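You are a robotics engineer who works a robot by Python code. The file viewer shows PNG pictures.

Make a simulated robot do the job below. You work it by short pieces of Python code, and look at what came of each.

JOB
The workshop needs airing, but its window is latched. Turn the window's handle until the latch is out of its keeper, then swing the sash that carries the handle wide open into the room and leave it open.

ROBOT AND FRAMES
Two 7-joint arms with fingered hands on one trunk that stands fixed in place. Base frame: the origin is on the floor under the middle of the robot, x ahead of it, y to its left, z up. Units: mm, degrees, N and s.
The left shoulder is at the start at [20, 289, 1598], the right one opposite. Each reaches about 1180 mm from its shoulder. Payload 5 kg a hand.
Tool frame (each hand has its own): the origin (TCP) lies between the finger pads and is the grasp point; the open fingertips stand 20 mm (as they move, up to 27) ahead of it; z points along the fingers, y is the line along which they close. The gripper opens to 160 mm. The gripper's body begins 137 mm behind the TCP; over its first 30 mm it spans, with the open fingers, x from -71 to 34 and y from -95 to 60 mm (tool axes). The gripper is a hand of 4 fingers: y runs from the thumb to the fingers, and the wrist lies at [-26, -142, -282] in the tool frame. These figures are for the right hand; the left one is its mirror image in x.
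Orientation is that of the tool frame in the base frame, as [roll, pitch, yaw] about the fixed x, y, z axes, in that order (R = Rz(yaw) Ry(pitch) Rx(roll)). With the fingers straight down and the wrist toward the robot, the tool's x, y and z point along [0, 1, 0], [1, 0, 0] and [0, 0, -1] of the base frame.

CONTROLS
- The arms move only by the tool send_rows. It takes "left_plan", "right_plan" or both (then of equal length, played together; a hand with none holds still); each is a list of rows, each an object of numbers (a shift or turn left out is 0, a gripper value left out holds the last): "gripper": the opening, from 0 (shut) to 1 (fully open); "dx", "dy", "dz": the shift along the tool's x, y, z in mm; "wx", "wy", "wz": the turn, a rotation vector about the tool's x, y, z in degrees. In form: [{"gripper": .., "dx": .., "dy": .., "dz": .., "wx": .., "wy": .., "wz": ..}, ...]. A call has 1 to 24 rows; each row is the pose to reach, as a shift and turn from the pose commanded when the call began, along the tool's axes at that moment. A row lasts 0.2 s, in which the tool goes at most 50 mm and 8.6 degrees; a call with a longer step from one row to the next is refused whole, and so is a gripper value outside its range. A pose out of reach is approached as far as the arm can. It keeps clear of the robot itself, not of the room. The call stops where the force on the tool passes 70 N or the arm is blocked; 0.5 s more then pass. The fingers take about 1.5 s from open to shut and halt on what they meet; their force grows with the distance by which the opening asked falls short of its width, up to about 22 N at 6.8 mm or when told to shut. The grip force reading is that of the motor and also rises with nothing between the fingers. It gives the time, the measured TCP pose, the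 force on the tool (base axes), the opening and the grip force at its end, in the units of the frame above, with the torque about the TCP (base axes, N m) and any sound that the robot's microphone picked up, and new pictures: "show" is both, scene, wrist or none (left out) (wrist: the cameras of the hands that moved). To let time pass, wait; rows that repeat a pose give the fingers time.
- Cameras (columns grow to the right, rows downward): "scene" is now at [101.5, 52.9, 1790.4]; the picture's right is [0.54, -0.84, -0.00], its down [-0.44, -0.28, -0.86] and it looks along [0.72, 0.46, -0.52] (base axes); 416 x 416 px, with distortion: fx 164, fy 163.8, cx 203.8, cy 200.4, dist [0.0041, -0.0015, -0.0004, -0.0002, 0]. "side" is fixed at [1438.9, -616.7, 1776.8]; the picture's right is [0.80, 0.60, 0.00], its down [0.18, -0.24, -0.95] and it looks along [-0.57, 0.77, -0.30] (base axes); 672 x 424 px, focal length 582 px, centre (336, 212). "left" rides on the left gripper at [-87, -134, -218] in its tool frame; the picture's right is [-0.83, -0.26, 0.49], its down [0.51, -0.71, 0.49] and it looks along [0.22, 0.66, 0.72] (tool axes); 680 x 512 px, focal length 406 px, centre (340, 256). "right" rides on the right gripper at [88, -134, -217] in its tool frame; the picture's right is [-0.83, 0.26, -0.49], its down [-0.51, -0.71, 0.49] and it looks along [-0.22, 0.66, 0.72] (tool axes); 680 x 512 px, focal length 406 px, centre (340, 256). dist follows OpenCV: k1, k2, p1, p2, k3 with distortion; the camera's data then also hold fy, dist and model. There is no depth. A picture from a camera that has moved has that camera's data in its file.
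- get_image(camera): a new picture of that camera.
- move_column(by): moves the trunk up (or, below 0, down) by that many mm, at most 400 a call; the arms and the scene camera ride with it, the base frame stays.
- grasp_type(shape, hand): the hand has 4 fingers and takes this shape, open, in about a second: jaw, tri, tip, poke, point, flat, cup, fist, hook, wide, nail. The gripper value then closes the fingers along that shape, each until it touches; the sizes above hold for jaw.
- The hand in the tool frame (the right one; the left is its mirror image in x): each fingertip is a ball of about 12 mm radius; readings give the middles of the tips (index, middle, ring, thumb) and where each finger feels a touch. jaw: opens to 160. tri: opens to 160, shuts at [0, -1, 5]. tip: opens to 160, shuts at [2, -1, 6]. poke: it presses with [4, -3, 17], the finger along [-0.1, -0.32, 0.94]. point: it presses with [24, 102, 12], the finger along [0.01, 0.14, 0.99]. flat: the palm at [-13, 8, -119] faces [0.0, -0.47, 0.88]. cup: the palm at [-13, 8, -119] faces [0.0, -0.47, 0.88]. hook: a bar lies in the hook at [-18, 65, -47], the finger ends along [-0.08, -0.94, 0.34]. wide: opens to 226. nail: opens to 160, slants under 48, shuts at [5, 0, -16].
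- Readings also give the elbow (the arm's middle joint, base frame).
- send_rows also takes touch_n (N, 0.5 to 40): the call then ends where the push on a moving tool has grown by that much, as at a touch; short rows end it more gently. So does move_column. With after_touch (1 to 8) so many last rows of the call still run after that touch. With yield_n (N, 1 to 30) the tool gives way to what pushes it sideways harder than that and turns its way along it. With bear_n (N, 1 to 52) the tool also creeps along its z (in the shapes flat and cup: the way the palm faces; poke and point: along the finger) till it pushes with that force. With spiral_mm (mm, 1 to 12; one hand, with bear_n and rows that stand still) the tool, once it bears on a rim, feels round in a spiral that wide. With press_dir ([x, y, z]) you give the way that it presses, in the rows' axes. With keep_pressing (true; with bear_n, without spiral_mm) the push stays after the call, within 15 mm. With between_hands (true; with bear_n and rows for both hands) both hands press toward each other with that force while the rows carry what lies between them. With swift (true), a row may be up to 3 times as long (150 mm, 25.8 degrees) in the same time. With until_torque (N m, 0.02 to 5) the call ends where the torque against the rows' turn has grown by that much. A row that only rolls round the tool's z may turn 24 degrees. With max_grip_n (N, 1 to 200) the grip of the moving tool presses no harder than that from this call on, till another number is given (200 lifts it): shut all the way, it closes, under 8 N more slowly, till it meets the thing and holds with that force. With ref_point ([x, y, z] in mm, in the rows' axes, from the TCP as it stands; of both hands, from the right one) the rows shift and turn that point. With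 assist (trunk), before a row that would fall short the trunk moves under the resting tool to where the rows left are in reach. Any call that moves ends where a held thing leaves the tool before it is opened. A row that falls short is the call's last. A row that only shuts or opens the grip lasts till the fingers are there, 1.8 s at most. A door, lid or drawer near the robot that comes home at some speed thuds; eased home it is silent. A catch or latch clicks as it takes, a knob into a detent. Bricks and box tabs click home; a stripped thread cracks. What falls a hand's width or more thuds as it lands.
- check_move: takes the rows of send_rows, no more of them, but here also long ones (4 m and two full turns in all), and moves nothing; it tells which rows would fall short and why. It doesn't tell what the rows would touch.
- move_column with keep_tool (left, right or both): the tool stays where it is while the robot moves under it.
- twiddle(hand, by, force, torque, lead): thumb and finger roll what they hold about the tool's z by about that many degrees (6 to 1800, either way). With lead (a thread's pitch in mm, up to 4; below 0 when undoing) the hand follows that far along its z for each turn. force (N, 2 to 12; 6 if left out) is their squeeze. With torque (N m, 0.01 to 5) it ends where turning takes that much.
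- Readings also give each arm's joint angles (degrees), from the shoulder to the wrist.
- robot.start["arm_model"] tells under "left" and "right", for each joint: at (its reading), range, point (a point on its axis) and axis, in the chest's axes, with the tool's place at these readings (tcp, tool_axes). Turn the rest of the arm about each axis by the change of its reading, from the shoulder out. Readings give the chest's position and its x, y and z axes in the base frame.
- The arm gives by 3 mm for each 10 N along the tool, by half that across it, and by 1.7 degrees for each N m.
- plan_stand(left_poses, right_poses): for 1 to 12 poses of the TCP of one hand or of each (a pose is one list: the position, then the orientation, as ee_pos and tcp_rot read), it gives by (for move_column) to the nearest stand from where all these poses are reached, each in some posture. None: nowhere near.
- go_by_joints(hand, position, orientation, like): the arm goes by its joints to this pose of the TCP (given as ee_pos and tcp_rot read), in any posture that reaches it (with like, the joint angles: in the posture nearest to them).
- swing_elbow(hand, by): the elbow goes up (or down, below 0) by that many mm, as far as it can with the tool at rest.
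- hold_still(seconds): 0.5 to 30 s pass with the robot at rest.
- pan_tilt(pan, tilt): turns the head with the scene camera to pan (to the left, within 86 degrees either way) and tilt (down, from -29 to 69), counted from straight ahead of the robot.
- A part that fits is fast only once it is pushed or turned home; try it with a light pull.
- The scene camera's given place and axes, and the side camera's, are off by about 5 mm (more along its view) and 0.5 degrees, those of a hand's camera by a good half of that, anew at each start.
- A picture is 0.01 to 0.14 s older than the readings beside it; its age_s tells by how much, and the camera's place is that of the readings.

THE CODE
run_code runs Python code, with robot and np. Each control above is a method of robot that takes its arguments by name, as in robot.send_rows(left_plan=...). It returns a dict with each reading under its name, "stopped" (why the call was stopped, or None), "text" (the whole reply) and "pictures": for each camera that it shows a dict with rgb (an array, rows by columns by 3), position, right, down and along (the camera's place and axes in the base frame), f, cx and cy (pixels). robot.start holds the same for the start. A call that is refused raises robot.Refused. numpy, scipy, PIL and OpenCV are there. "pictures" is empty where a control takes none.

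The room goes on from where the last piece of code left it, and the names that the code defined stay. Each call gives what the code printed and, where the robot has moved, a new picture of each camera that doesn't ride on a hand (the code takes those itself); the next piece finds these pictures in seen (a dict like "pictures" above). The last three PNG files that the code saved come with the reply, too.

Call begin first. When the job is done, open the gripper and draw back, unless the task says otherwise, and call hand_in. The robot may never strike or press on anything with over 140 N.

Request:
begin()

```text
The code runs in /workdir/runs/start0.
clock: 0.0
left_ee_pos: [603.2, 535.5, 1508.9]
left_tcp_rot: [-180.0, 0.0, 90.1]
left_contact_force: [-0.5, 0.8, 0.4]
left_wrist_torque: [-0.01, 0.03, 0.0]
left_gripper_width: 159.7
left_finger_force: 0.0
left_shape: jaw
left_fingertips: [[-11.0, 90.8, 5.4], [19.0, 91.1, 5.9], [48.0, 93.6, 0.3], [-0.1, -93.1, 2.5]]
left_joint angles: [148.9, -11.4, -52.3, 111.2, -100.8, 52.6, 90.9]
left_elbow: [268.8, 228.7, 1967.0]
right_ee_pos: [707.1, -41.4, 1524.7]
right_tcp_rot: [-180.0, 0.2, 90.0]
right_contact_force: [-0.2, -0.1, 0.9]
right_wrist_torque: [-0.03, 0.02, 0.01]
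right_gripper_width: 160.0
right_finger_force: 0.0
right_shape: jaw
right_fingertips: [[11.6, 91.0, 4.4], [-19.1, 92.7, 5.8], [-48.6, 92.3, -0.4], [-0.8, -93.0, 3.0]]
right_joint angles: [142.6, 15.1, 49.2, 98.6, 101.9, 52.4, -105.9]
right_elbow: [302.8, -380.3, 1933.6]
trunk travel left (down, up): [-600.0, 90.0]
chest position: [10.6, 2.0, 1598.2]
chest axes: [[1.0, -0.0002, -0.0072], [0.0002, 1.0, -0.0015], [0.0072, 0.0015, 1.0]]
head pan, tilt: [32.6, 30.7]
at 0 s; pictures: scene, side
```

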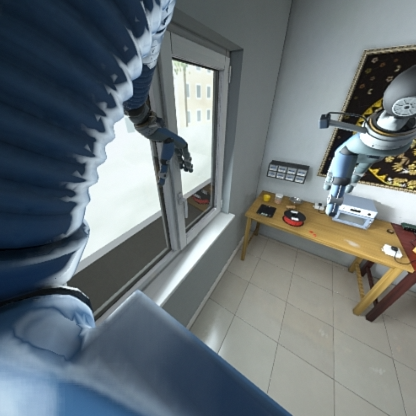

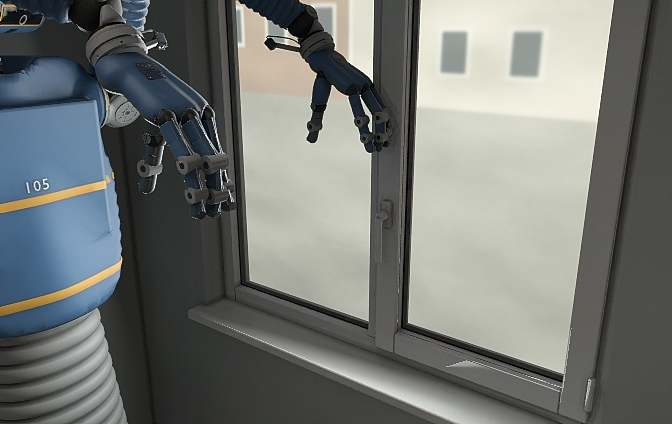

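```python
import numpy as np, cv2, json
from PIL import Image
print(robot.start.keys())
print(robot.start['arm_model'])
def save(p,name,scale=1,crop=None):
    im=p['rgb'] if isinstance(p,dict) else p
    im=np.asarray(im).astype(np.uint8)
    if crop: im=im[crop[1]:crop[3],crop[0]:crop[2]]
    I=Image.fromarray(im)
    if scale!=1: I=I.resize((int(I.width*scale),int(I.height*scale)),Image.BICUBIC)
    I.save(name)
P={}
for c in ['left','side','scene']:
    r=robot.get_image(camera=c)
    print(r.keys())
    P[c]=r['pictures'][c]
    print({k:v for k,v in P[c].items() if k!='rgb'})
save(P['left'],'l.png',1.5)
save(P['side'],'side.png',5,(320,160,460,300))
save(P['scene'],'scene.png',5,(120,120,260,260))
```

```text
dict_keys(['stopped', 'text', 'clock', 'left_ee_pos', 'left_tcp_rot', 'left_contact_force', 'left_wrist_torque', 'left_gripper_width', 'left_finger_force', 'left_shape', 'left_fingertips', 'left_joint angles', 'left_elbow', 'right_ee_pos', 'right_tcp_rot', 'right_contact_force', 'right_wrist_torque', 'right_gripper_width', 'right_finger_force', 'right_shape', 'right_fingertips', 'right_joint angles', 'right_elbow', 'trunk travel left (down, up)', 'chest position', 'chest axes', 'head pan, tilt', 'pictures', 'arm_model'])
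{'left': {'at': [148.87, -11.36, -52.34, 111.21, -100.85, 52.64, 90.94], 'range': [[-66.0, 170.0], [-23.0, 147.0], [-147.0, 147.0], [2.0, 144.0], [-164.0, 164.0], [-115.0, 115.0], [-172.0, 172.0]], 'point': [[8.4, 205.8, 1.3], [8.4, 286.7, 1.4], [75.6, 260.1, 114.5], [253.3, 224.9, 372.1], [327.6, 333.4, 335.1], [435.0, 556.7, 203.2], [468.7, 556.7, 159.8]], 'axis': [[0.0, -1.0, -0.0015], [-0.8597, -0.0008, 0.5107], [-0.5007, 0.1982, -0.8426], [-0.6192, 0.5982, 0.5087], [-0.3827, -0.7956, 0.4697], [-0.7899, 0.0181, -0.6129], [-0.613, -0.0014, 0.7901]], 'slides': [False, False, False, False, False, False, False], 'tcp': [581.4, 530.8, -76.7], 'tool_axes': [[0.0006, 1.0, 0.0022], [0.9999, -0.0006, 0.0141], [0.0141, 0.0022, -0.9999]]}, 'right': {'at': [142.55, 15.06, 49.23, 98.65, 101.9, 52.39, -105.87], 'range': [[-66.0, 170.0], [-23.0, 147.0], [-147.0, 147.0], [2.0, 144.0], [-164.0, 164.0], [-115.0, 115.0], [-172.0, 172.0]], 'point': [[8.4, -210.7, 0.7], [8.4, -291.5, 0.6], [86.4, -326.5, 103.9], [290.7, -382.9, 337.0], [385.9, -287.3, 316.1], [538.9, -73.2, 218.4], [572.6, -73.1, 174.9]], 'axis': [[0.0, -1.0, -0.0015], [0.7983, 0.0009, -0.6023], [0.5816, -0.261, 0.7705], [-0.5024, 0.6297, 0.5926], [0.5451, 0.7626, -0.3482], [-0.7603, 0.2747, -0.5886], [0.6124, 0.0014, -0.7905]], 'slides': [False, False, False, False, False, False, False], 'tcp': [685.1, -46.3, -61.6], 'tool_axes': [[0.0002, 1.0, 0.002], [0.9999, -0.0002, 0.0134], [0.0134, 0.002, -0.9999]]}}
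dict_keys(['stopped', 'text', 'taken', 'pictures'])
{'position': array([ 470.2,  447.8, 1728.5]), 'right': array([-0.2589, -0.8348, -0.486 ]), 'down': array([-0.7092,  0.5058, -0.4912]), 'along': array([ 0.6558,  0.2175, -0.723 ]), 'f': 406.5, 'cx': 340.0, 'cy': 256.0, 'age_s': 0.038}
dict_keys(['stopped', 'text', 'taken', 'pictures'])
{'position': array([1438.9, -616.7, 1776.8]), 'right': array([0.8032, 0.5957, 0.    ]), 'down': array([ 0.1782, -0.2403, -0.9542]), 'along': array([-0.5685,  0.7664, -0.2992]), 'f': 582.5, 'cx': 336.0, 'cy': 212.0, 'age_s': 0.023}
dict_keys(['stopped', 'text', 'taken', 'pictures'])
{'position': array([ 101.5,   52.9, 1790.4]), 'right': array([ 0.5384, -0.8427, -0.0026]), 'down': array([-0.4363, -0.2761, -0.8564]), 'along': array([ 0.7209,  0.4623, -0.5163]), 'f': 164.0, 'cx': 203.8, 'cy': 200.4, 'fy': 163.8, 'dist': array([ 0.0041, -0.0015, -0.0004, -0.0002,  0.    ]), 'model': 'radial', 'age_s': 0.022}
at 0 s; pictures: l.png, side.png, scene.png
```

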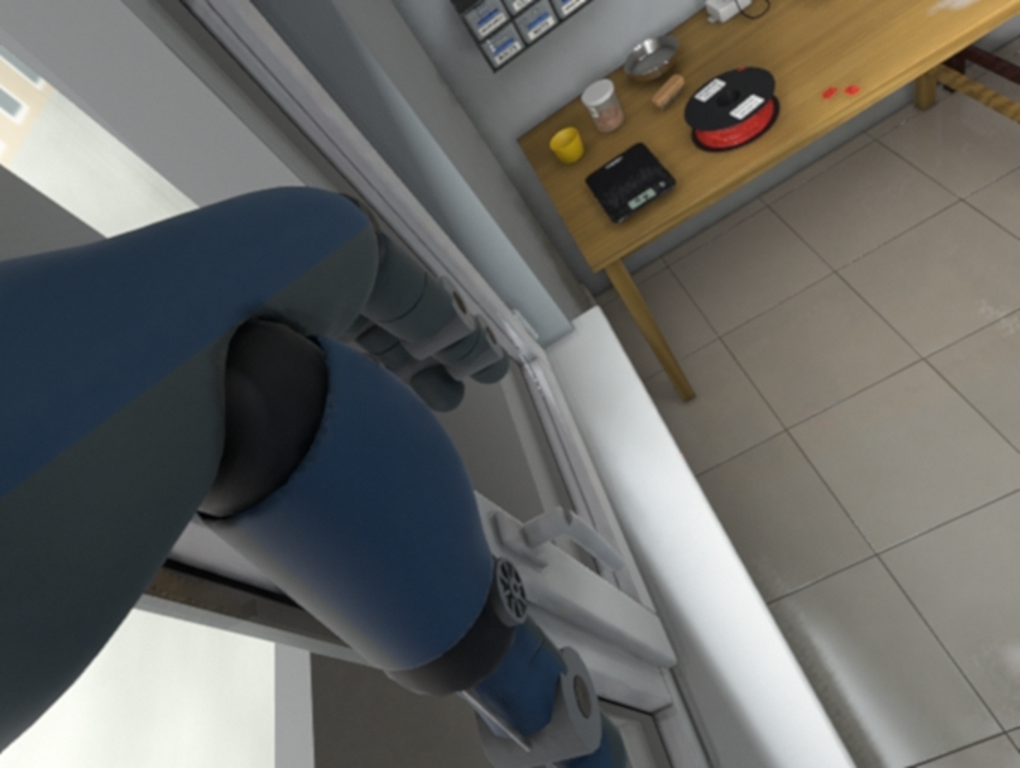

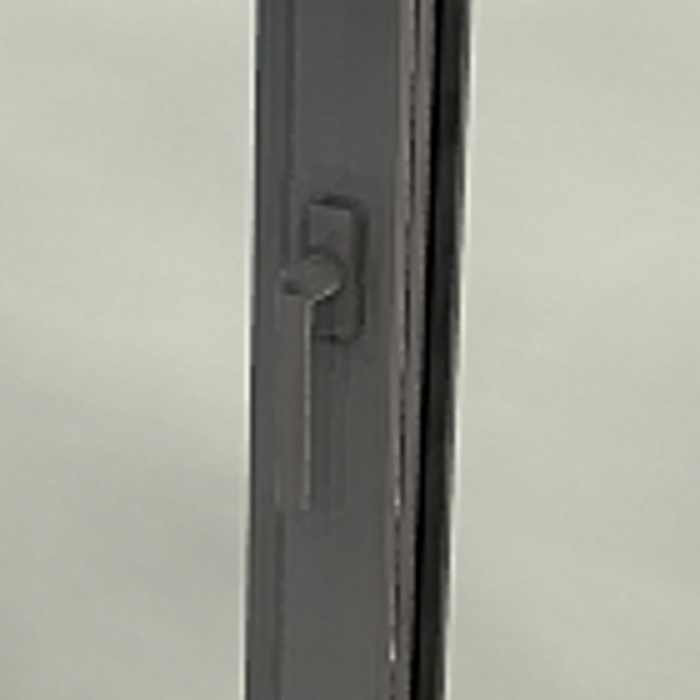

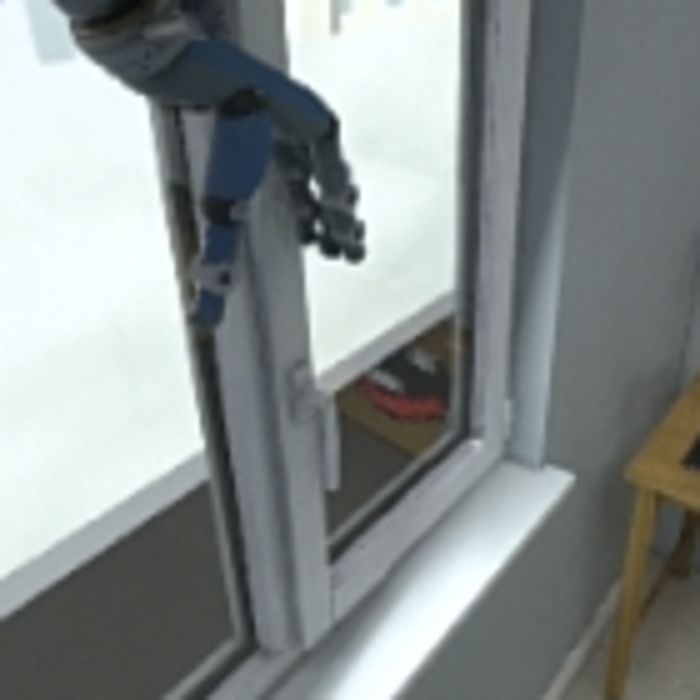

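```python
def ray(p,uv):
    u,v=uv
    x=(u-p['cx'])/p['f']; y=(v-p['cy'])/p.get('fy',p['f'])
    if 'dist' in p:
        K=np.array([[p['f'],0,p['cx']],[0,p['fy'],p['cy']],[0,0,1]])
        x,y=cv2.undistortPoints(np.array([[[u,v]]],float),K,np.array(p['dist']))[0,0]
    d=np.array(p['along'])+x*np.array(p['right'])+y*np.array(p['down'])
    return np.array(p['position'],float),d/np.linalg.norm(d)
def tri(*obs):
    A=np.zeros((3,3));b=np.zeros(3)
    rs=[ray(p,uv) for p,uv in obs]
    for o,d in rs:
        M=np.eye(3)-np.outer(d,d);A+=M;b+=M@o
    X=np.linalg.solve(A,b)
    return X.round(1),[round(float(np.linalg.norm(np.cross(X-o,d))),1) for o,d in rs]
def proj(p,X):
    d=np.array(X,float)-p['position']
    z=d@p['along']
    return np.array([p['cx']+p['f']*(d@p['right'])/z,p['cy']+p.get('fy',p['f'])*(d@p['down'])/z])
def onplane(p,uv,n,c):
    o,d=ray(p,uv);n=np.array(n,float)
    return (o+d*(c-o@n)/(d@n)).round(1)
print('hub',tri((P['left'],(380,345)),(P['side'],(378.4,216)),(P['scene'],(185,199.6))))
print('tip',tri((P['left'],(413,375)),(P['side'],(379.4,262)),(P['scene'],(186.4,217.6))))
print('sash bl',tri((P['left'],(449,444)),(P['side'],(376,348)),(P['scene'],(180.5,250))))
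print('hinge',tri((P['left'],(347,213)),(P['side'],(591,395)),(P['scene'],(221.5,202))))
save(P['side'],'side.png',2)
save(P['left'],'l.png',4,(290,180,490,480))
save(P['scene'],'scene.png',3,(80,0,330,330))
```

```text
hub (array([ 693.8,  560.2, 1328.6]), [6.5, 4.0, 4.4])
tip (array([ 697.6,  564.7, 1203.3]), [6.2, 4.1, 5.9])
sash bl (array([667.7, 612.7, 924.1]), [6.9, 1.4, 6.7])
hinge (array([1235.9,  598.9, 1015.4]), [6.6, 3.8, 7.0])
at 0 s; pictures: side.png, l.png, scene.png
```

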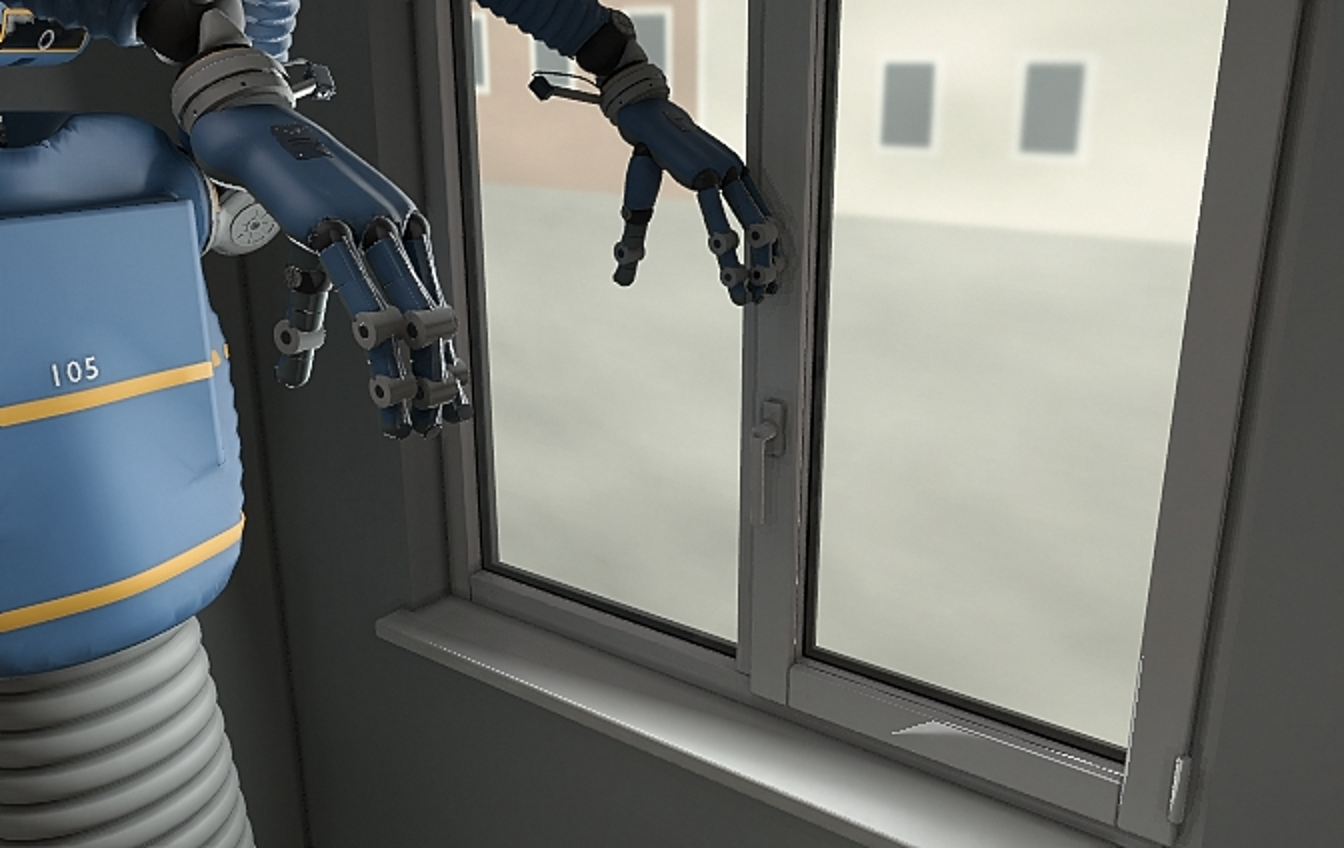

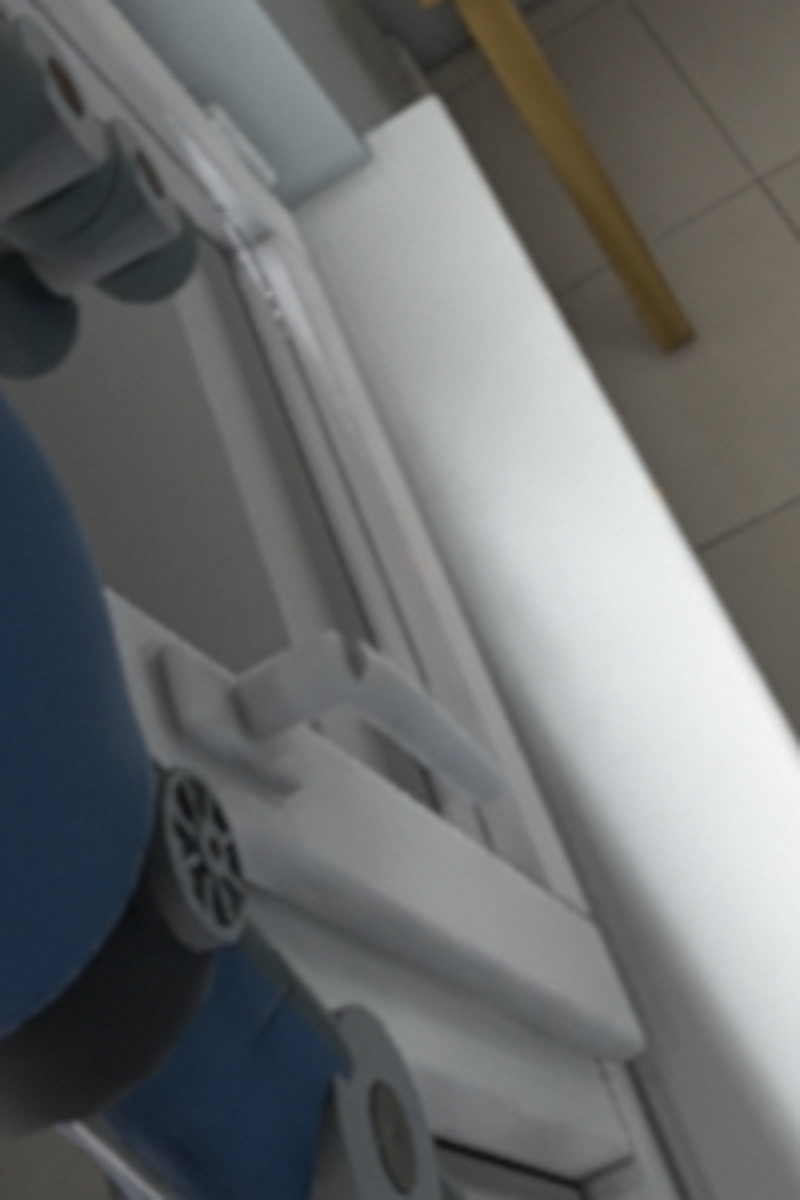

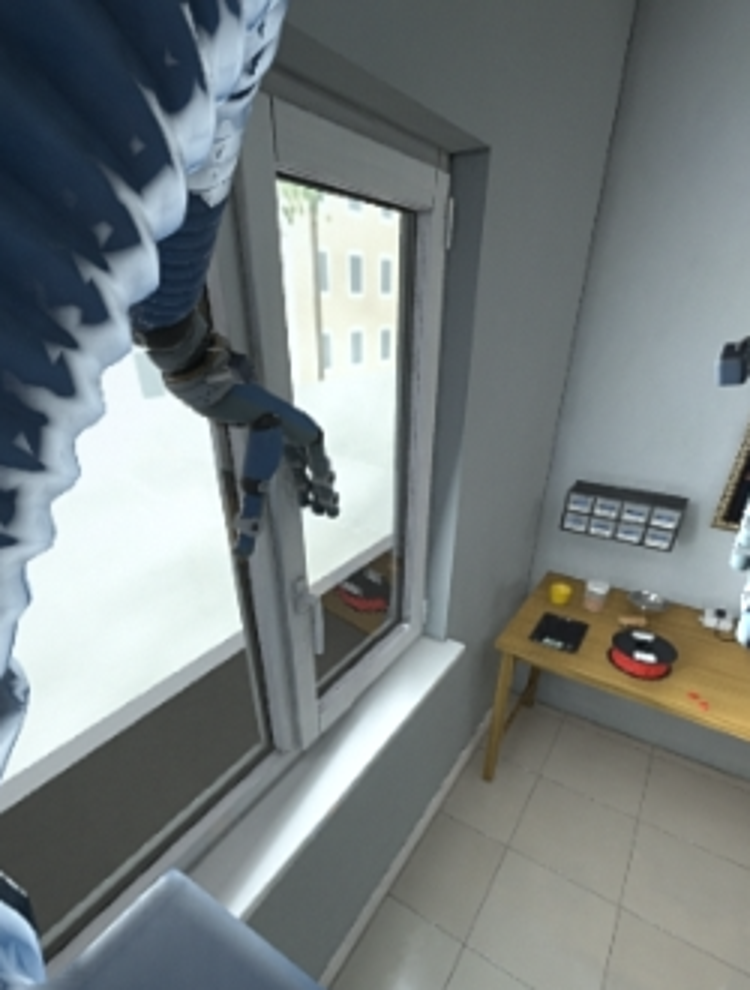

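```python
ims=[]
for pan,tilt in [(-45,30),(0,30),(35,25)]:
    r=robot.pan_tilt(pan=pan,tilt=tilt)
    ims.append(r['pictures']['scene']['rgb'])
save(np.hstack(ims),'look.png',1.3)
print(r['text'])
```

```text
clock: 4.8
left_ee_pos: [603.9, 534.9, 1508.5]
left_tcp_rot: [-179.9, 0.1, 90.1]
left_contact_force: [-0.5, -0.5, 0.7]
left_wrist_torque: [0.0, -0.04, -0.02]
left_gripper_width: 159.7
left_finger_force: 0.0
left_shape: jaw
left_fingertips: [[-11.0, 90.8, 5.4], [19.0, 91.1, 5.9], [48.0, 93.6, 0.3], [-0.1, -93.1, 2.5]]
left_joint angles: [148.8, -11.3, -52.3, 111.2, -100.9, 52.7, 91.0]
left_elbow: [268.8, 228.7, 1967.0]
right_ee_pos: [706.9, -41.7, 1524.6]
right_tcp_rot: [-180.0, 0.2, 90.0]
right_contact_force: [0.4, -0.5, 0.0]
right_wrist_torque: [-0.02, 0.02, 0.0]
right_gripper_width: 160.0
right_finger_force: 0.0
right_shape: jaw
right_fingertips: [[11.6, 91.0, 4.4], [-19.1, 92.7, 5.8], [-48.6, 92.3, -0.4], [-0.8, -93.0, 3.0]]
right_joint angles: [142.5, 15.1, 49.2, 98.6, 102.0, 52.5, -106.0]
right_elbow: [302.8, -380.3, 1933.6]
trunk travel left (down, up): [-600.0, 90.0]
chest position: [10.5, 2.0, 1598.2]
chest axes: [[1.0, 0.0, -0.0072], [0.0, 1.0, -0.0015], [0.0072, 0.0015, 1.0]]
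head pan, tilt: [34.9, 25.0]
at 5 s; pictures: scene, side, look.png
```

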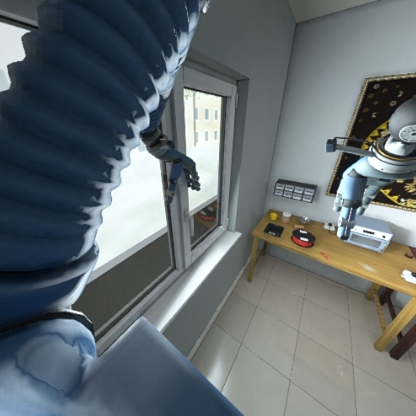

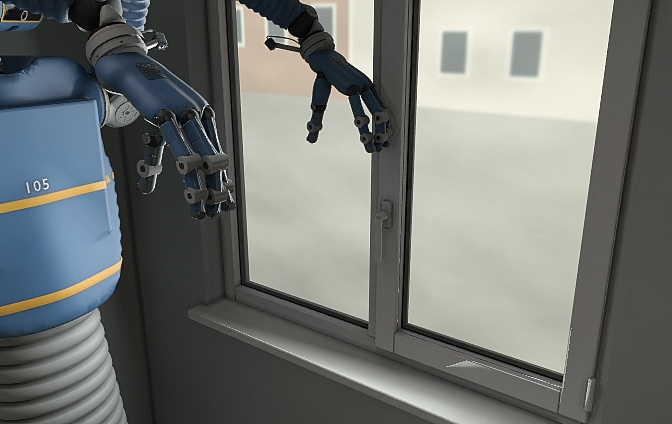

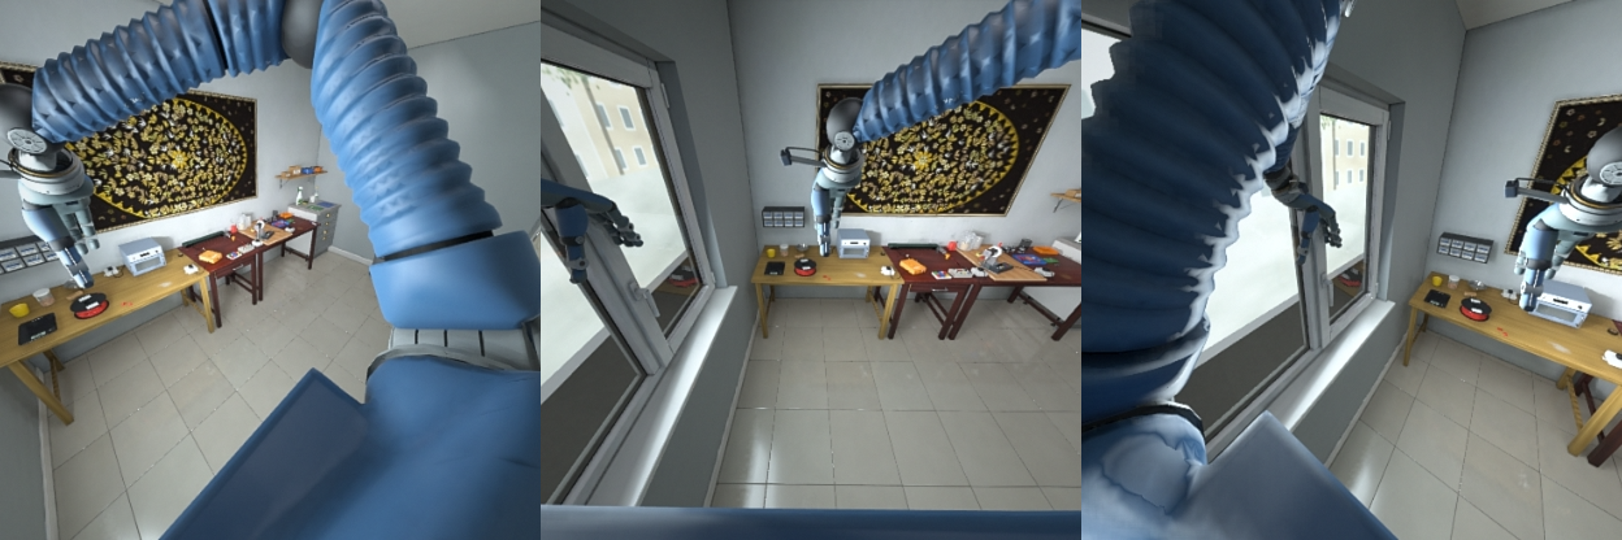

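```python
from scipy.spatial.transform import Rotation as Ro, Slerp
from scipy.optimize import least_squares
np.set_printoptions(suppress=True,precision=1,linewidth=160)
ST={'last':r}
def Rm(rpy): return Ro.from_euler('xyz',rpy,degrees=True).as_matrix()
def rpy(R): return Ro.from_matrix(R).as_euler('xyz',degrees=True)
def Rax(a,deg): 
    a=np.array(a,float); return Ro.from_rotvec(a/np.linalg.norm(a)*np.radians(deg)).as_matrix()
def pose(h,r=None):
    r=r or ST['last']; return np.array(r[h+'_ee_pos'],float),Rm(r[h+'_tcp_rot'])
CMD={h:pose(h) for h in ['left','right']}
def rel(base,p,R,g=None):
    p0,R0=base
    d=R0.T@(p-p0); w=Ro.from_matrix(R0.T@R).as_rotvec(degrees=True)
    row=dict(dx=float(d[0]),dy=float(d[1]),dz=float(d[2]),wx=float(w[0]),wy=float(w[1]),wz=float(w[2]))
    if g is not None: row['gripper']=float(g)
    return row
def interp(a,b,mm=30,deg=6):
    ang=np.degrees(Ro.from_matrix(a[1].T@b[1]).magnitude())
    n=int(max(1,np.ceil(np.linalg.norm(b[0]-a[0])/mm),np.ceil(ang/deg)))
    s=Slerp([0,1],Ro.from_matrix([a[1],b[1]]))
    return [(a[0]+(b[0]-a[0])*t,s(t).as_matrix()) for t in np.arange(1,n+1)/n]
def brief(r,h='left'):
    print('t',r['clock'],'stop',r['stopped'],'| pos',r[h+'_ee_pos'],'rot',r[h+'_tcp_rot'],'F',r[h+'_contact_force'],'T',r[h+'_wrist_torque'],'w',r[h+'_gripper_width'],'gf',r[h+'_finger_force'],'\n   q',r[h+'_joint angles'],'elbow',r[h+'_elbow'],'chest z',r['chest position'][2])
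    known=('clock','left_','right_','trunk travel','chest ','head pan')
    for l in r['text'].split('\n'):
        if not l.startswith(known) or 'touch' in l.split(':')[0]: print('   >',l)
def play(h,poses,g=None,quiet=False,**kw):
    for i in range(0,len(poses),24):
        ch=poses[i:i+24]
        rows=[rel(CMD[h],p,R,g) for p,R in ch]
        r=robot.send_rows(**{h+'_plan':rows},**kw); ST['last']=r
        m=pose(h)
        if r['stopped'] or 'yield_n' in kw or 'bear_n' in kw or np.linalg.norm(m[0]-ch[-1][0])>12: CMD[h]=m
        else: CMD[h]=ch[-1]
        if not quiet or r['stopped']: brief(r,h)
        if r['stopped']: break
    return r
def goto(h,p,R=None,mm=30,deg=6,**kw):
    R=CMD[h][1] if R is None else R
    return play(h,interp(CMD[h],(np.array(p,float),R),mm,deg),**kw)
def check(h,poses):
    c=robot.check_move(**{h+'_plan':[rel(CMD[h],p,R) for p,R in poses]}); print(c['text']); return c
def sync():
    for h in CMD: CMD[h]=pose(h)
AM=robot.start['arm_model']
def fk(h,q,chest=None):
    m=AM[h]; R=np.eye(3); t=np.zeros(3); pts=[]
    for i in range(7):
        p=np.array(m['point'][i]); pts.append(R@p+t)
        Ri=Rax(m['axis'][i],q[i]-m['at'][i]); t=t+R@(p-Ri@p); R=R@Ri
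    tcp=R@np.array(m['tcp'])+t; Rt=R@np.array(m['tool_axes']).T
    C=np.array(ST['last']['chest axes']).T; c=np.array(ST['last']['chest position'],float)
    if chest is not None: c[2]=chest
    return C@tcp+c,C@Rt,[C@p+c for p in pts]
def ik(h,p,R,q0,chest=None,w=0.02):
    rg=np.array(AM[h]['range']); q0=np.clip(np.array(q0,float),rg[:,0]+2.1,rg[:,1]-2.1)
    def f(q):
        a,B,_=fk(h,q,chest)
        return np.r_[a-p,5*Ro.from_matrix(R.T@B).as_rotvec(degrees=True),w*(q-q0)]
    s=least_squares(f,q0,bounds=(rg[:,0]+2,rg[:,1]-2))
    return s.x,np.linalg.norm(s.fun[:6]),fk(h,s.x,chest)[2]
print(fk('left',r['left_joint angles']))
HUB=np.array([695,560,1328.]); HINGE=np.array([1236,600,0.])
def grip_pose(al,turn=0,th=0,rad=75,dy=0):
    z=np.array([0,np.cos(np.radians(al)),-np.sin(np.radians(al))]); y=np.array([1.,0,0]); R=np.c_[np.cross(y,z),y,z]
    p=HUB+[0,dy,-rad]
    T=Rax([0,-1,0],turn); p=HUB+T@(p-HUB); R=T@R
    S=Rax([0,0,1],th); p=HINGE+S@(p-HINGE); R=S@R
    return p,R
for al in [20,35]:
  for ch in [1598,1400]:
    print('alpha',al,'chest',ch)
    q=r['left_joint angles']
    a=CMD['left']; b=(np.array([620,400,1500.]),a[1]); c=grip_pose(al,dy=-120)
    for p,R in interp(a,b,60,10)+interp(b,c,60,10): q,e,pts=ik('left',p,R,q,ch)
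    for tu,th in [(0,0),(30,0),(60,0),(90,0),(90,10),(90,20),(90,25),(90,30),(90,35)]:
        p,R=grip_pose(al,tu,th); q,e,pts=ik('left',p,R,q,ch)
        print(tu,th,q,round(e,1),'elbow',pts[3],'wrist',pts[5])
```

```text
(array([ 591.1,  532.2, 1515.4]), array([[ 0.,  1.,  0.],
       [ 1., -0., -0.],
       [-0.,  0., -1.]]), [array([  18.9,  207.8, 1599.1]), array([  18.9,  288.7, 1599.1]), array([  87.1,  262.4, 1711.7]), array([ 267. ,  227.9, 1967.9]), array([ 341. ,  336.3, 1930. ]), array([ 447.3,  559.2, 1796.6]), array([ 480.6,  559.1, 1752.9])])
alpha 20 chest 1598
0 0 [ 115.5  -11.7  -12.1  105.  -121.6  -54.9  101.6] 0.0 elbow [ 430.1  205.3 1757.5] wrist [ 552.6  304.1 1374.3]
30 0 [ 105.8  -12.1  -13.5   99.3 -122.6  -76.3  128.6] 0.0 elbow [ 450.4  202.7 1686.4] wrist [ 548.5  304.1 1296.9]
60 0 [  96.3  -10.4  -14.2   86.1 -116.1  -94.5  147. ] 0.0 elbow [ 461.4  216.4 1613.8] wrist [ 583.7  304.1 1227.8]
90 0 [  88.1   -7.   -13.4   67.6 -108.9 -108.8  161.9] 0.0 elbow [ 462.4  242.3 1550.4] wrist [ 648.8  304.1 1185.6]
90 10 [  82.5  -12.2  -13.3   50.1 -101.7 -113.   143.6] 0.0 elbow [ 449.7  202.1 1508.6] wrist [ 709.   206.6 1185.6]
90 20 [  65.1  -14.   -39.2    9.3  -83.8 -113.   112.2] 16.4 elbow [ 405.9  202.1 1389.3] wrist [ 763.3  122.4 1195.5]
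90 25 [  65.7  -16.7  -46.9    9.2  -75.5 -113.   108. ] 48.0 elbow [ 406.2  184.3 1398.1] wrist [ 763.9   88.  1212.6]
90 30 [  66.5  -18.9  -49.6    9.2  -72.4 -112.9  104.2] 82.4 elbow [ 406.   169.  1406.4] wrist [ 763.5   58.4 1228.6]
90 35 [  67.7  -20.4  -44.8    9.2  -76.8 -112.9  100.8] 119.1 elbow [ 405.5  156.  1414.1] wrist [ 762.6   33.5 1243.5]
alpha 20 chest 1400
0 0 [ 139.3  -10.6  -10.1  112.8 -117.3  -46.9   85.3] 0.0 elbow [ 332.1  212.4 1712.8] wrist [ 552.5  304.2 1374.2]
30 0 [ 130.7  -10.4  -10.1  111.8 -126.6  -70.4  118.9] 0.0 elbow [ 375.6  213.8 1662.4] wrist [ 548.5  304.1 1296.9]
60 0 [ 120.6   -9.9  -10.8  102.9 -122.   -90.8  141.5] 0.0 elbow [ 416.2  218.  1596.8] wrist [ 583.7  304.1 1227.8]
90 0 [ 112.4   -7.4  -10.3   88.3 -114.1 -106.8  159.3] 0.0 elbow [ 442.7  237.2 1538.7] wrist [ 648.8  304.1 1185.6]
90 10 [ 108.2  -12.3   -6.1   74.3 -106.2 -112.4  143.1] 0.0 elbow [ 445.5  197.  1505.1] wrist [ 709.   206.6 1185.6]
90 20 [  96.8  -20.1  -17.4   48.2  -94.4 -113.   121.8] 0.0 elbow [ 443.4  144.6 1418.3] wrist [ 785.3  121.1 1185.6]
90 25 [  79.8  -18.   -42.5   12.8  -81.4 -113.    97.7] 0.2 elbow [ 440.1  173.  1299. ] wrist [ 828.5   83.7 1185.6]
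90 30 [  78.5  -19.1  -49.8    9.2  -75.7 -112.9   91.9] 36.2 elbow [ 437.   167.1 1293.3] wrist [ 823.3   55.  1193.8]
90 35 [  79.2  -20.5  -45.2    9.2  -80.6 -112.9   88.5] 74.6 elbow [ 434.1  154.7 1296.7] wrist [ 817.6   31.1 1200.4]
alpha 35 chest 1598
0 0 [122.6  -8.1 -14.  108.3  49.2  40.6 -67.9] 0.0 elbow [ 411.1  233.8 1809.7] wrist [ 552.6  344.2 1436.2]
30 0 [113.5  -6.6 -12.7 108.4  41.2  70.8 -38.4] 0.0 elbow [ 440.7  245.  1745.3] wrist [ 517.5  344.2 1350.5]
60 0 [102.   -4.9 -11.8  98.1  47.   95.1 -19.5] 0.0 elbow [ 462.5  257.8 1658.2] wrist [ 530.   344.2 1258.7]
90 0 [ 91.6  -1.4  -9.1  79.8  54.5 112.8  -5.2] 0.0 elbow [ 466.9  283.3 1577.4] wrist [ 586.8  344.2 1185.5]
90 10 [ 89.1 -10.   -7.9  68.9  66.8 113.  -19.1] 0.0 elbow [ 459.6  216.1 1557.5] wrist [ 641.1  235.4 1185.5]
90 20 [ 80.4 -16.4 -13.2  44.6  75.7 113.  -40.4] 0.0 elbow [ 438.4  169.7 1493.7] wrist [ 713.4  137.6 1185.5]
90 25 [ 65.1 -14.4 -17.8   9.4  71.4 111.5 -64. ] 2.8 elbow [ 400.2  187.4 1385.5] wrist [ 752.    94.3 1187.4]
90 30 [ 66.4 -16.3 -13.1   9.2  67.9 111.7 -68.4] 36.2 elbow [ 400.7  170.5 1395.3] wrist [ 753.4   61.5 1207.1]
90 35 [ 67.7 -17.5  -3.4   9.2  59.  111.8 -72.6] 72.0 elbow [ 401.   156.3 1404.8] wrist [ 754.    34.2 1225.5]
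alpha 35 chest 1400
0 0 [ 145.9   -4.7  -11.1  112.2 -116.   -33.1   84.1] 0.0 elbow [ 297.4  258.3 1751.2] wrist [ 552.5  344.3 1436.3]
30 0 [ 139.8    2.2   -6.2  117.8 -141.5  -65.4  122.9] 0.0 elbow [ 333.4  309.4 1720.1] wrist [ 517.5  344.2 1350.6]
60 0 [ 128.     3.5   -4.9  113.  -143.8  -94.   146.9] 0.0 elbow [ 391.7  318.5 1648.6] wrist [ 530.   344.2 1258.9]
90 0 [ 116.5    2.4   -4.9   99.4 -134.9 -113.   167.9] 0.0 elbow [ 434.1  310.2 1569.3] wrist [ 586.7  344.2 1185.6]
90 10 [ 113.7   -7.7   -1.5   89.4 -119.5 -113.   156.7] 0.0 elbow [ 438.9  230.  1547.2] wrist [ 640.9  235.3 1185.6]
90 20 [ 107.3  -16.3   -3.2   70.5 -108.5 -113.   140.2] 0.0 elbow [ 439.6  165.1 1495.4] wrist [ 713.3  137.6 1185.6]
90 25 [ 101.2  -19.7   -7.3   56.1 -104.6 -113.   129. ] 0.0 elbow [ 440.1  142.2 1449.7] wrist [ 755.6   93.8 1185.6]
90 30 [  90.4  -20.7  -14.2   32.6 -103.7 -113.   112.5] 0.0 elbow [ 440.6  138.8 1370.4] wrist [ 801.5   53.8 1185.6]
90 35 [  79.7  -19.3  -19.     9.2 -106.9 -110.6   96.2] 26.0 elbow [ 432.   151.5 1292.6] wrist [ 813.6   24.9 1192.5]
at 5 s; pictures: none, as the robot has not moved
```

```python
check('right',[(np.array([560,-430,1450.]),CMD['right'][1])])
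r=goto('right',[560,-430,1450],mm=35)
check('left',[(np.array([620,400,1500.]),CMD['left'][1]),grip_pose(22,dy=-140)])
r=goto('left',[620,400,1500],mm=25)
P1=robot.get_image(camera='left')['pictures']['left']; save(P1,'l.png',1.5)
```

```text
every row is in reach
right fingertips at the last pose, as now bent (base frame): [[649.0, -420.0, 1445.0], [650.0, -450.0, 1444.0], [651.0, -479.0, 1450.0], [465.0, -431.0, 1447.0]]
t 8.9 stop None | pos [559.4, -431.8, 1451.4] rot [-180.0, 0.1, 90.0] F [-1.0, 0.1, -0.6] T [-0.02, -0.01, 0.01] w 160.1 gf 0.2 
   q [154.8, 78.1, 41.0, 127.4, 80.6, 69.3, -131.4] elbow [92.7, -721.3, 1687.3] chest z 1596.5
   > right joints allow a turn about the tool's z of: [300.0, -20.0]
every row is in reach
left fingertips at the last pose, as now bent (base frame): [[784.0, 419.0, 1244.0], [785.0, 431.0, 1272.0], [786.0, 437.0, 1301.0], [600.0, 422.0, 1255.0]]
t 11.3 stop None | pos [617.6, 397.4, 1502.3] rot [-180.0, 0.0, 90.1] F [0.0, 0.1, -0.1] T [-0.03, -0.02, 0.01] w 159.8 gf 0.0 
   q [159.0, -16.2, -33.2, 118.0, -104.2, 37.5, 101.4] elbow [201.3, 179.8, 1993.3] chest z 1597.6
   > left joints allow a turn about the tool's z of: [200.0, -20.0]
at 11 s; pictures: scene, side, l.png
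```

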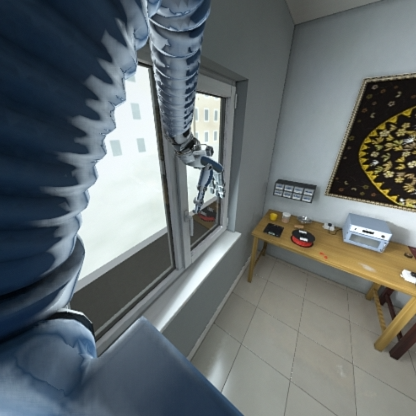

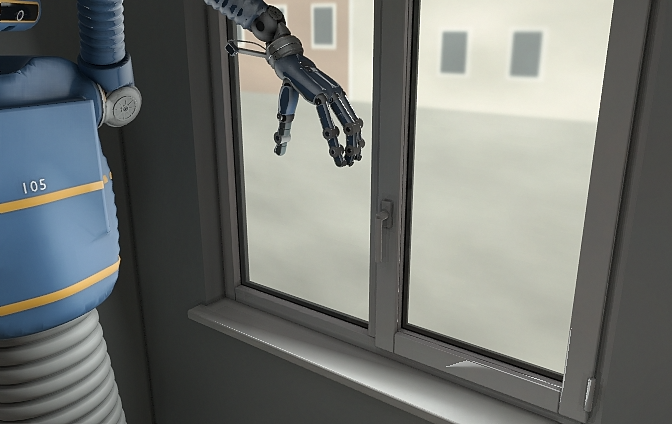

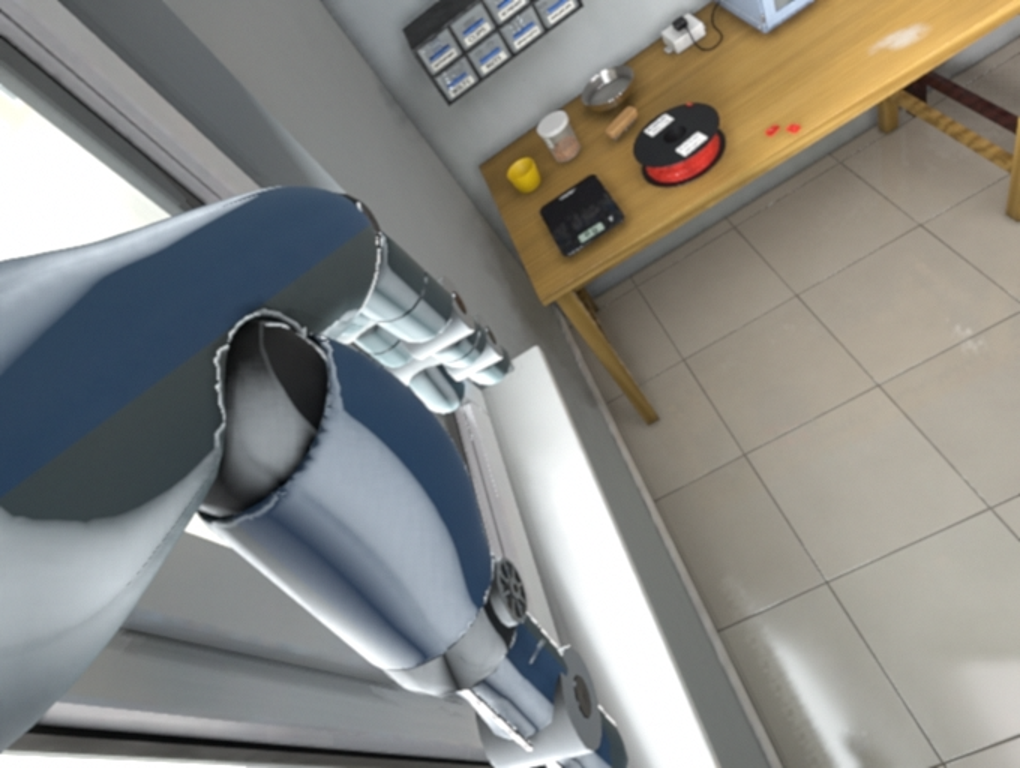

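```python
p,R=grip_pose(22,dy=-110)
p=p+[0,0,90]
r=goto('left',p,R,mm=25,deg=5)
P2=robot.get_image(camera='left')['pictures']['left']; save(P2,'l.png',1.5)
```

```text
t 14.7 stop None | pos [693.1, 446.7, 1347.5] rot [179.3, -68.3, 90.4] F [-0.5, 0.3, 0.1] T [-0.01, 0.03, -0.02] w 159.8 gf 0.0 
   q [130.9, -10.7, 3.8, 111.9, -112.0, -61.5, 88.1] elbow [375.3, 204.9, 1856.8] chest z 1597.5
   > left joints allow a turn about the tool's z of: [210.0, -130.0]
at 15 s; pictures: scene, side, l.png
```

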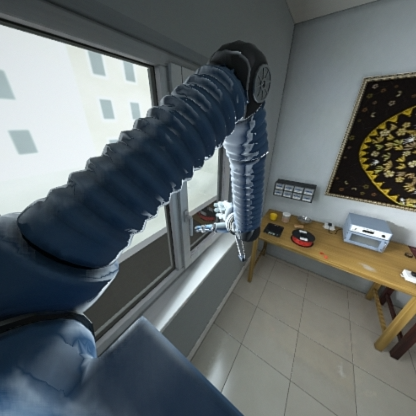

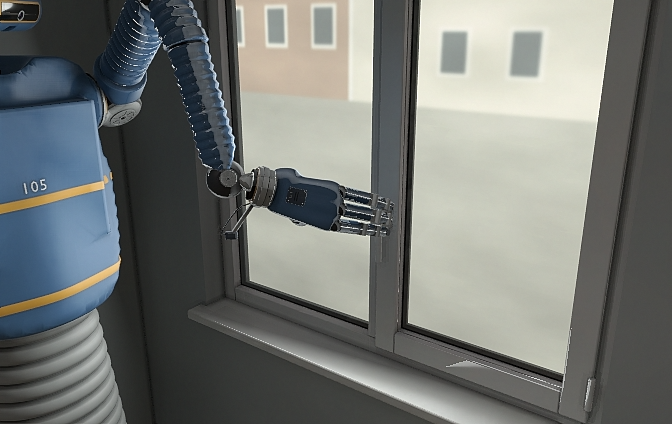

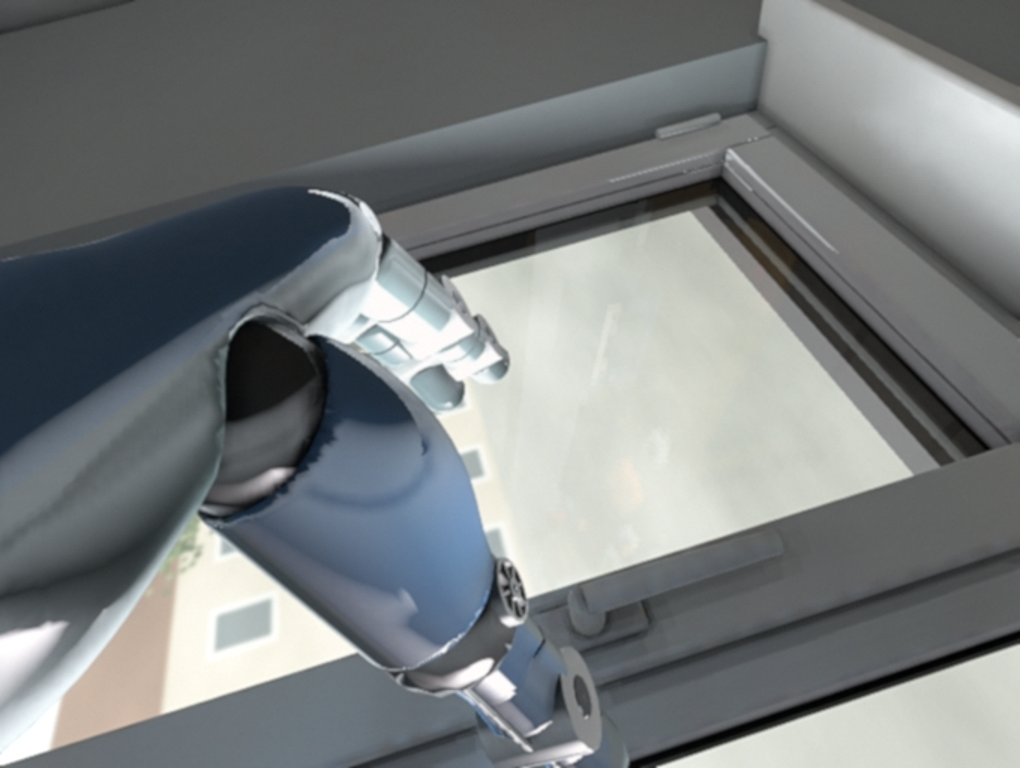

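```python
R22=CMD['left'][1]
r=goto('left',[620,470,1400],mm=25)
P3=robot.get_image(camera='left')['pictures']['left']
r=goto('left',[800,470,1370],mm=25)
P4=robot.get_image(camera='left')['pictures']['left']
def enh(p,crop,scale,name=None,grid=10):
    im=np.asarray(p['rgb'])[crop[1]:crop[3],crop[0]:crop[2]].astype(np.float32)
    g=im.mean(2); m=g<np.percentile(g,75) if (g>170).mean()>0.1 else np.ones_like(g,bool)
    m=g<150 if (g<150).mean()>0.2 else m
    lo,hi=np.percentile(g[m],1),np.percentile(g[m],99)
    im=np.clip((im-lo)/(hi-lo)*220+10,0,255).astype(np.uint8)
    im=cv2.resize(im,None,fx=scale,fy=scale,interpolation=cv2.INTER_CUBIC)
    for u in range(-(-crop[0]//grid)*grid,crop[2],grid):
        x=int((u-crop[0]+.5)*scale); cv2.line(im,(x,0),(x,8),(255,0,0),1)
        if u%(2*grid)==0: cv2.putText(im,str(u),(x-14,22),0,0.45,(255,0,0),1)
    for v in range(-(-crop[1]//grid)*grid,crop[3],grid):
        y=int((v-crop[1]+.5)*scale); cv2.line(im,(0,y),(8,y),(255,0,0),1)
        if v%(2*grid)==0: cv2.putText(im,str(v),(10,y+5),0,0.45,(255,0,0),1)
    if name: Image.fromarray(im).save(name)
    return im
CR={}
for n,p in [('P2',P2),('P3',P3),('P4',P4)]:
    c=proj(p,[695,575,1280]).astype(int)
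    crop=(max(0,c[0]-110),max(0,c[1]-60),min(680,c[0]+110),min(512,c[1]+60)); CR[n]=crop
    print(n,crop,p['position']); enh(p,crop,5,n+'.png')
```

```text
t 16.0 stop None | pos [617.9, 468.0, 1402.4] rot [179.5, -68.0, 90.0] F [-0.8, 0.3, 0.0] T [-0.02, 0.02, 0.02] w 159.8 gf 0.0 
   q [141.8, -9.6, 4.4, 125.9, -115.0, -61.7, 92.1] elbow [322.0, 210.9, 1925.0] chest z 1597.0
   > left joints allow a turn about the tool's z of: [230.0, -110.0]
t 18.1 stop None | pos [797.7, 465.7, 1372.4] rot [-179.9, -68.3, 90.0] F [-0.5, -0.5, 1.2] T [-0.03, -0.06, -0.06] w 159.8 gf 0.1 
   q [127.0, -7.3, 1.7, 94.5, -107.7, -56.3, 73.0] elbow [395.5, 230.8, 1838.6] chest z 1597.7
   > left joints allow a turn about the tool's z of: [110.0, -110.0]
P2 (np.int64(318), np.int64(328), np.int64(538), np.int64(448)) [ 558.6  214.3 1345.1]
P3 (np.int64(343), np.int64(233), np.int64(563), np.int64(353)) [ 481.9  233.7 1402.4]
P4 (np.int64(416), np.int64(440), np.int64(636), 512) [ 664.4  234.  1373. ]
at 18 s; pictures: scene, side, P2.png, P3.png, P4.png
```

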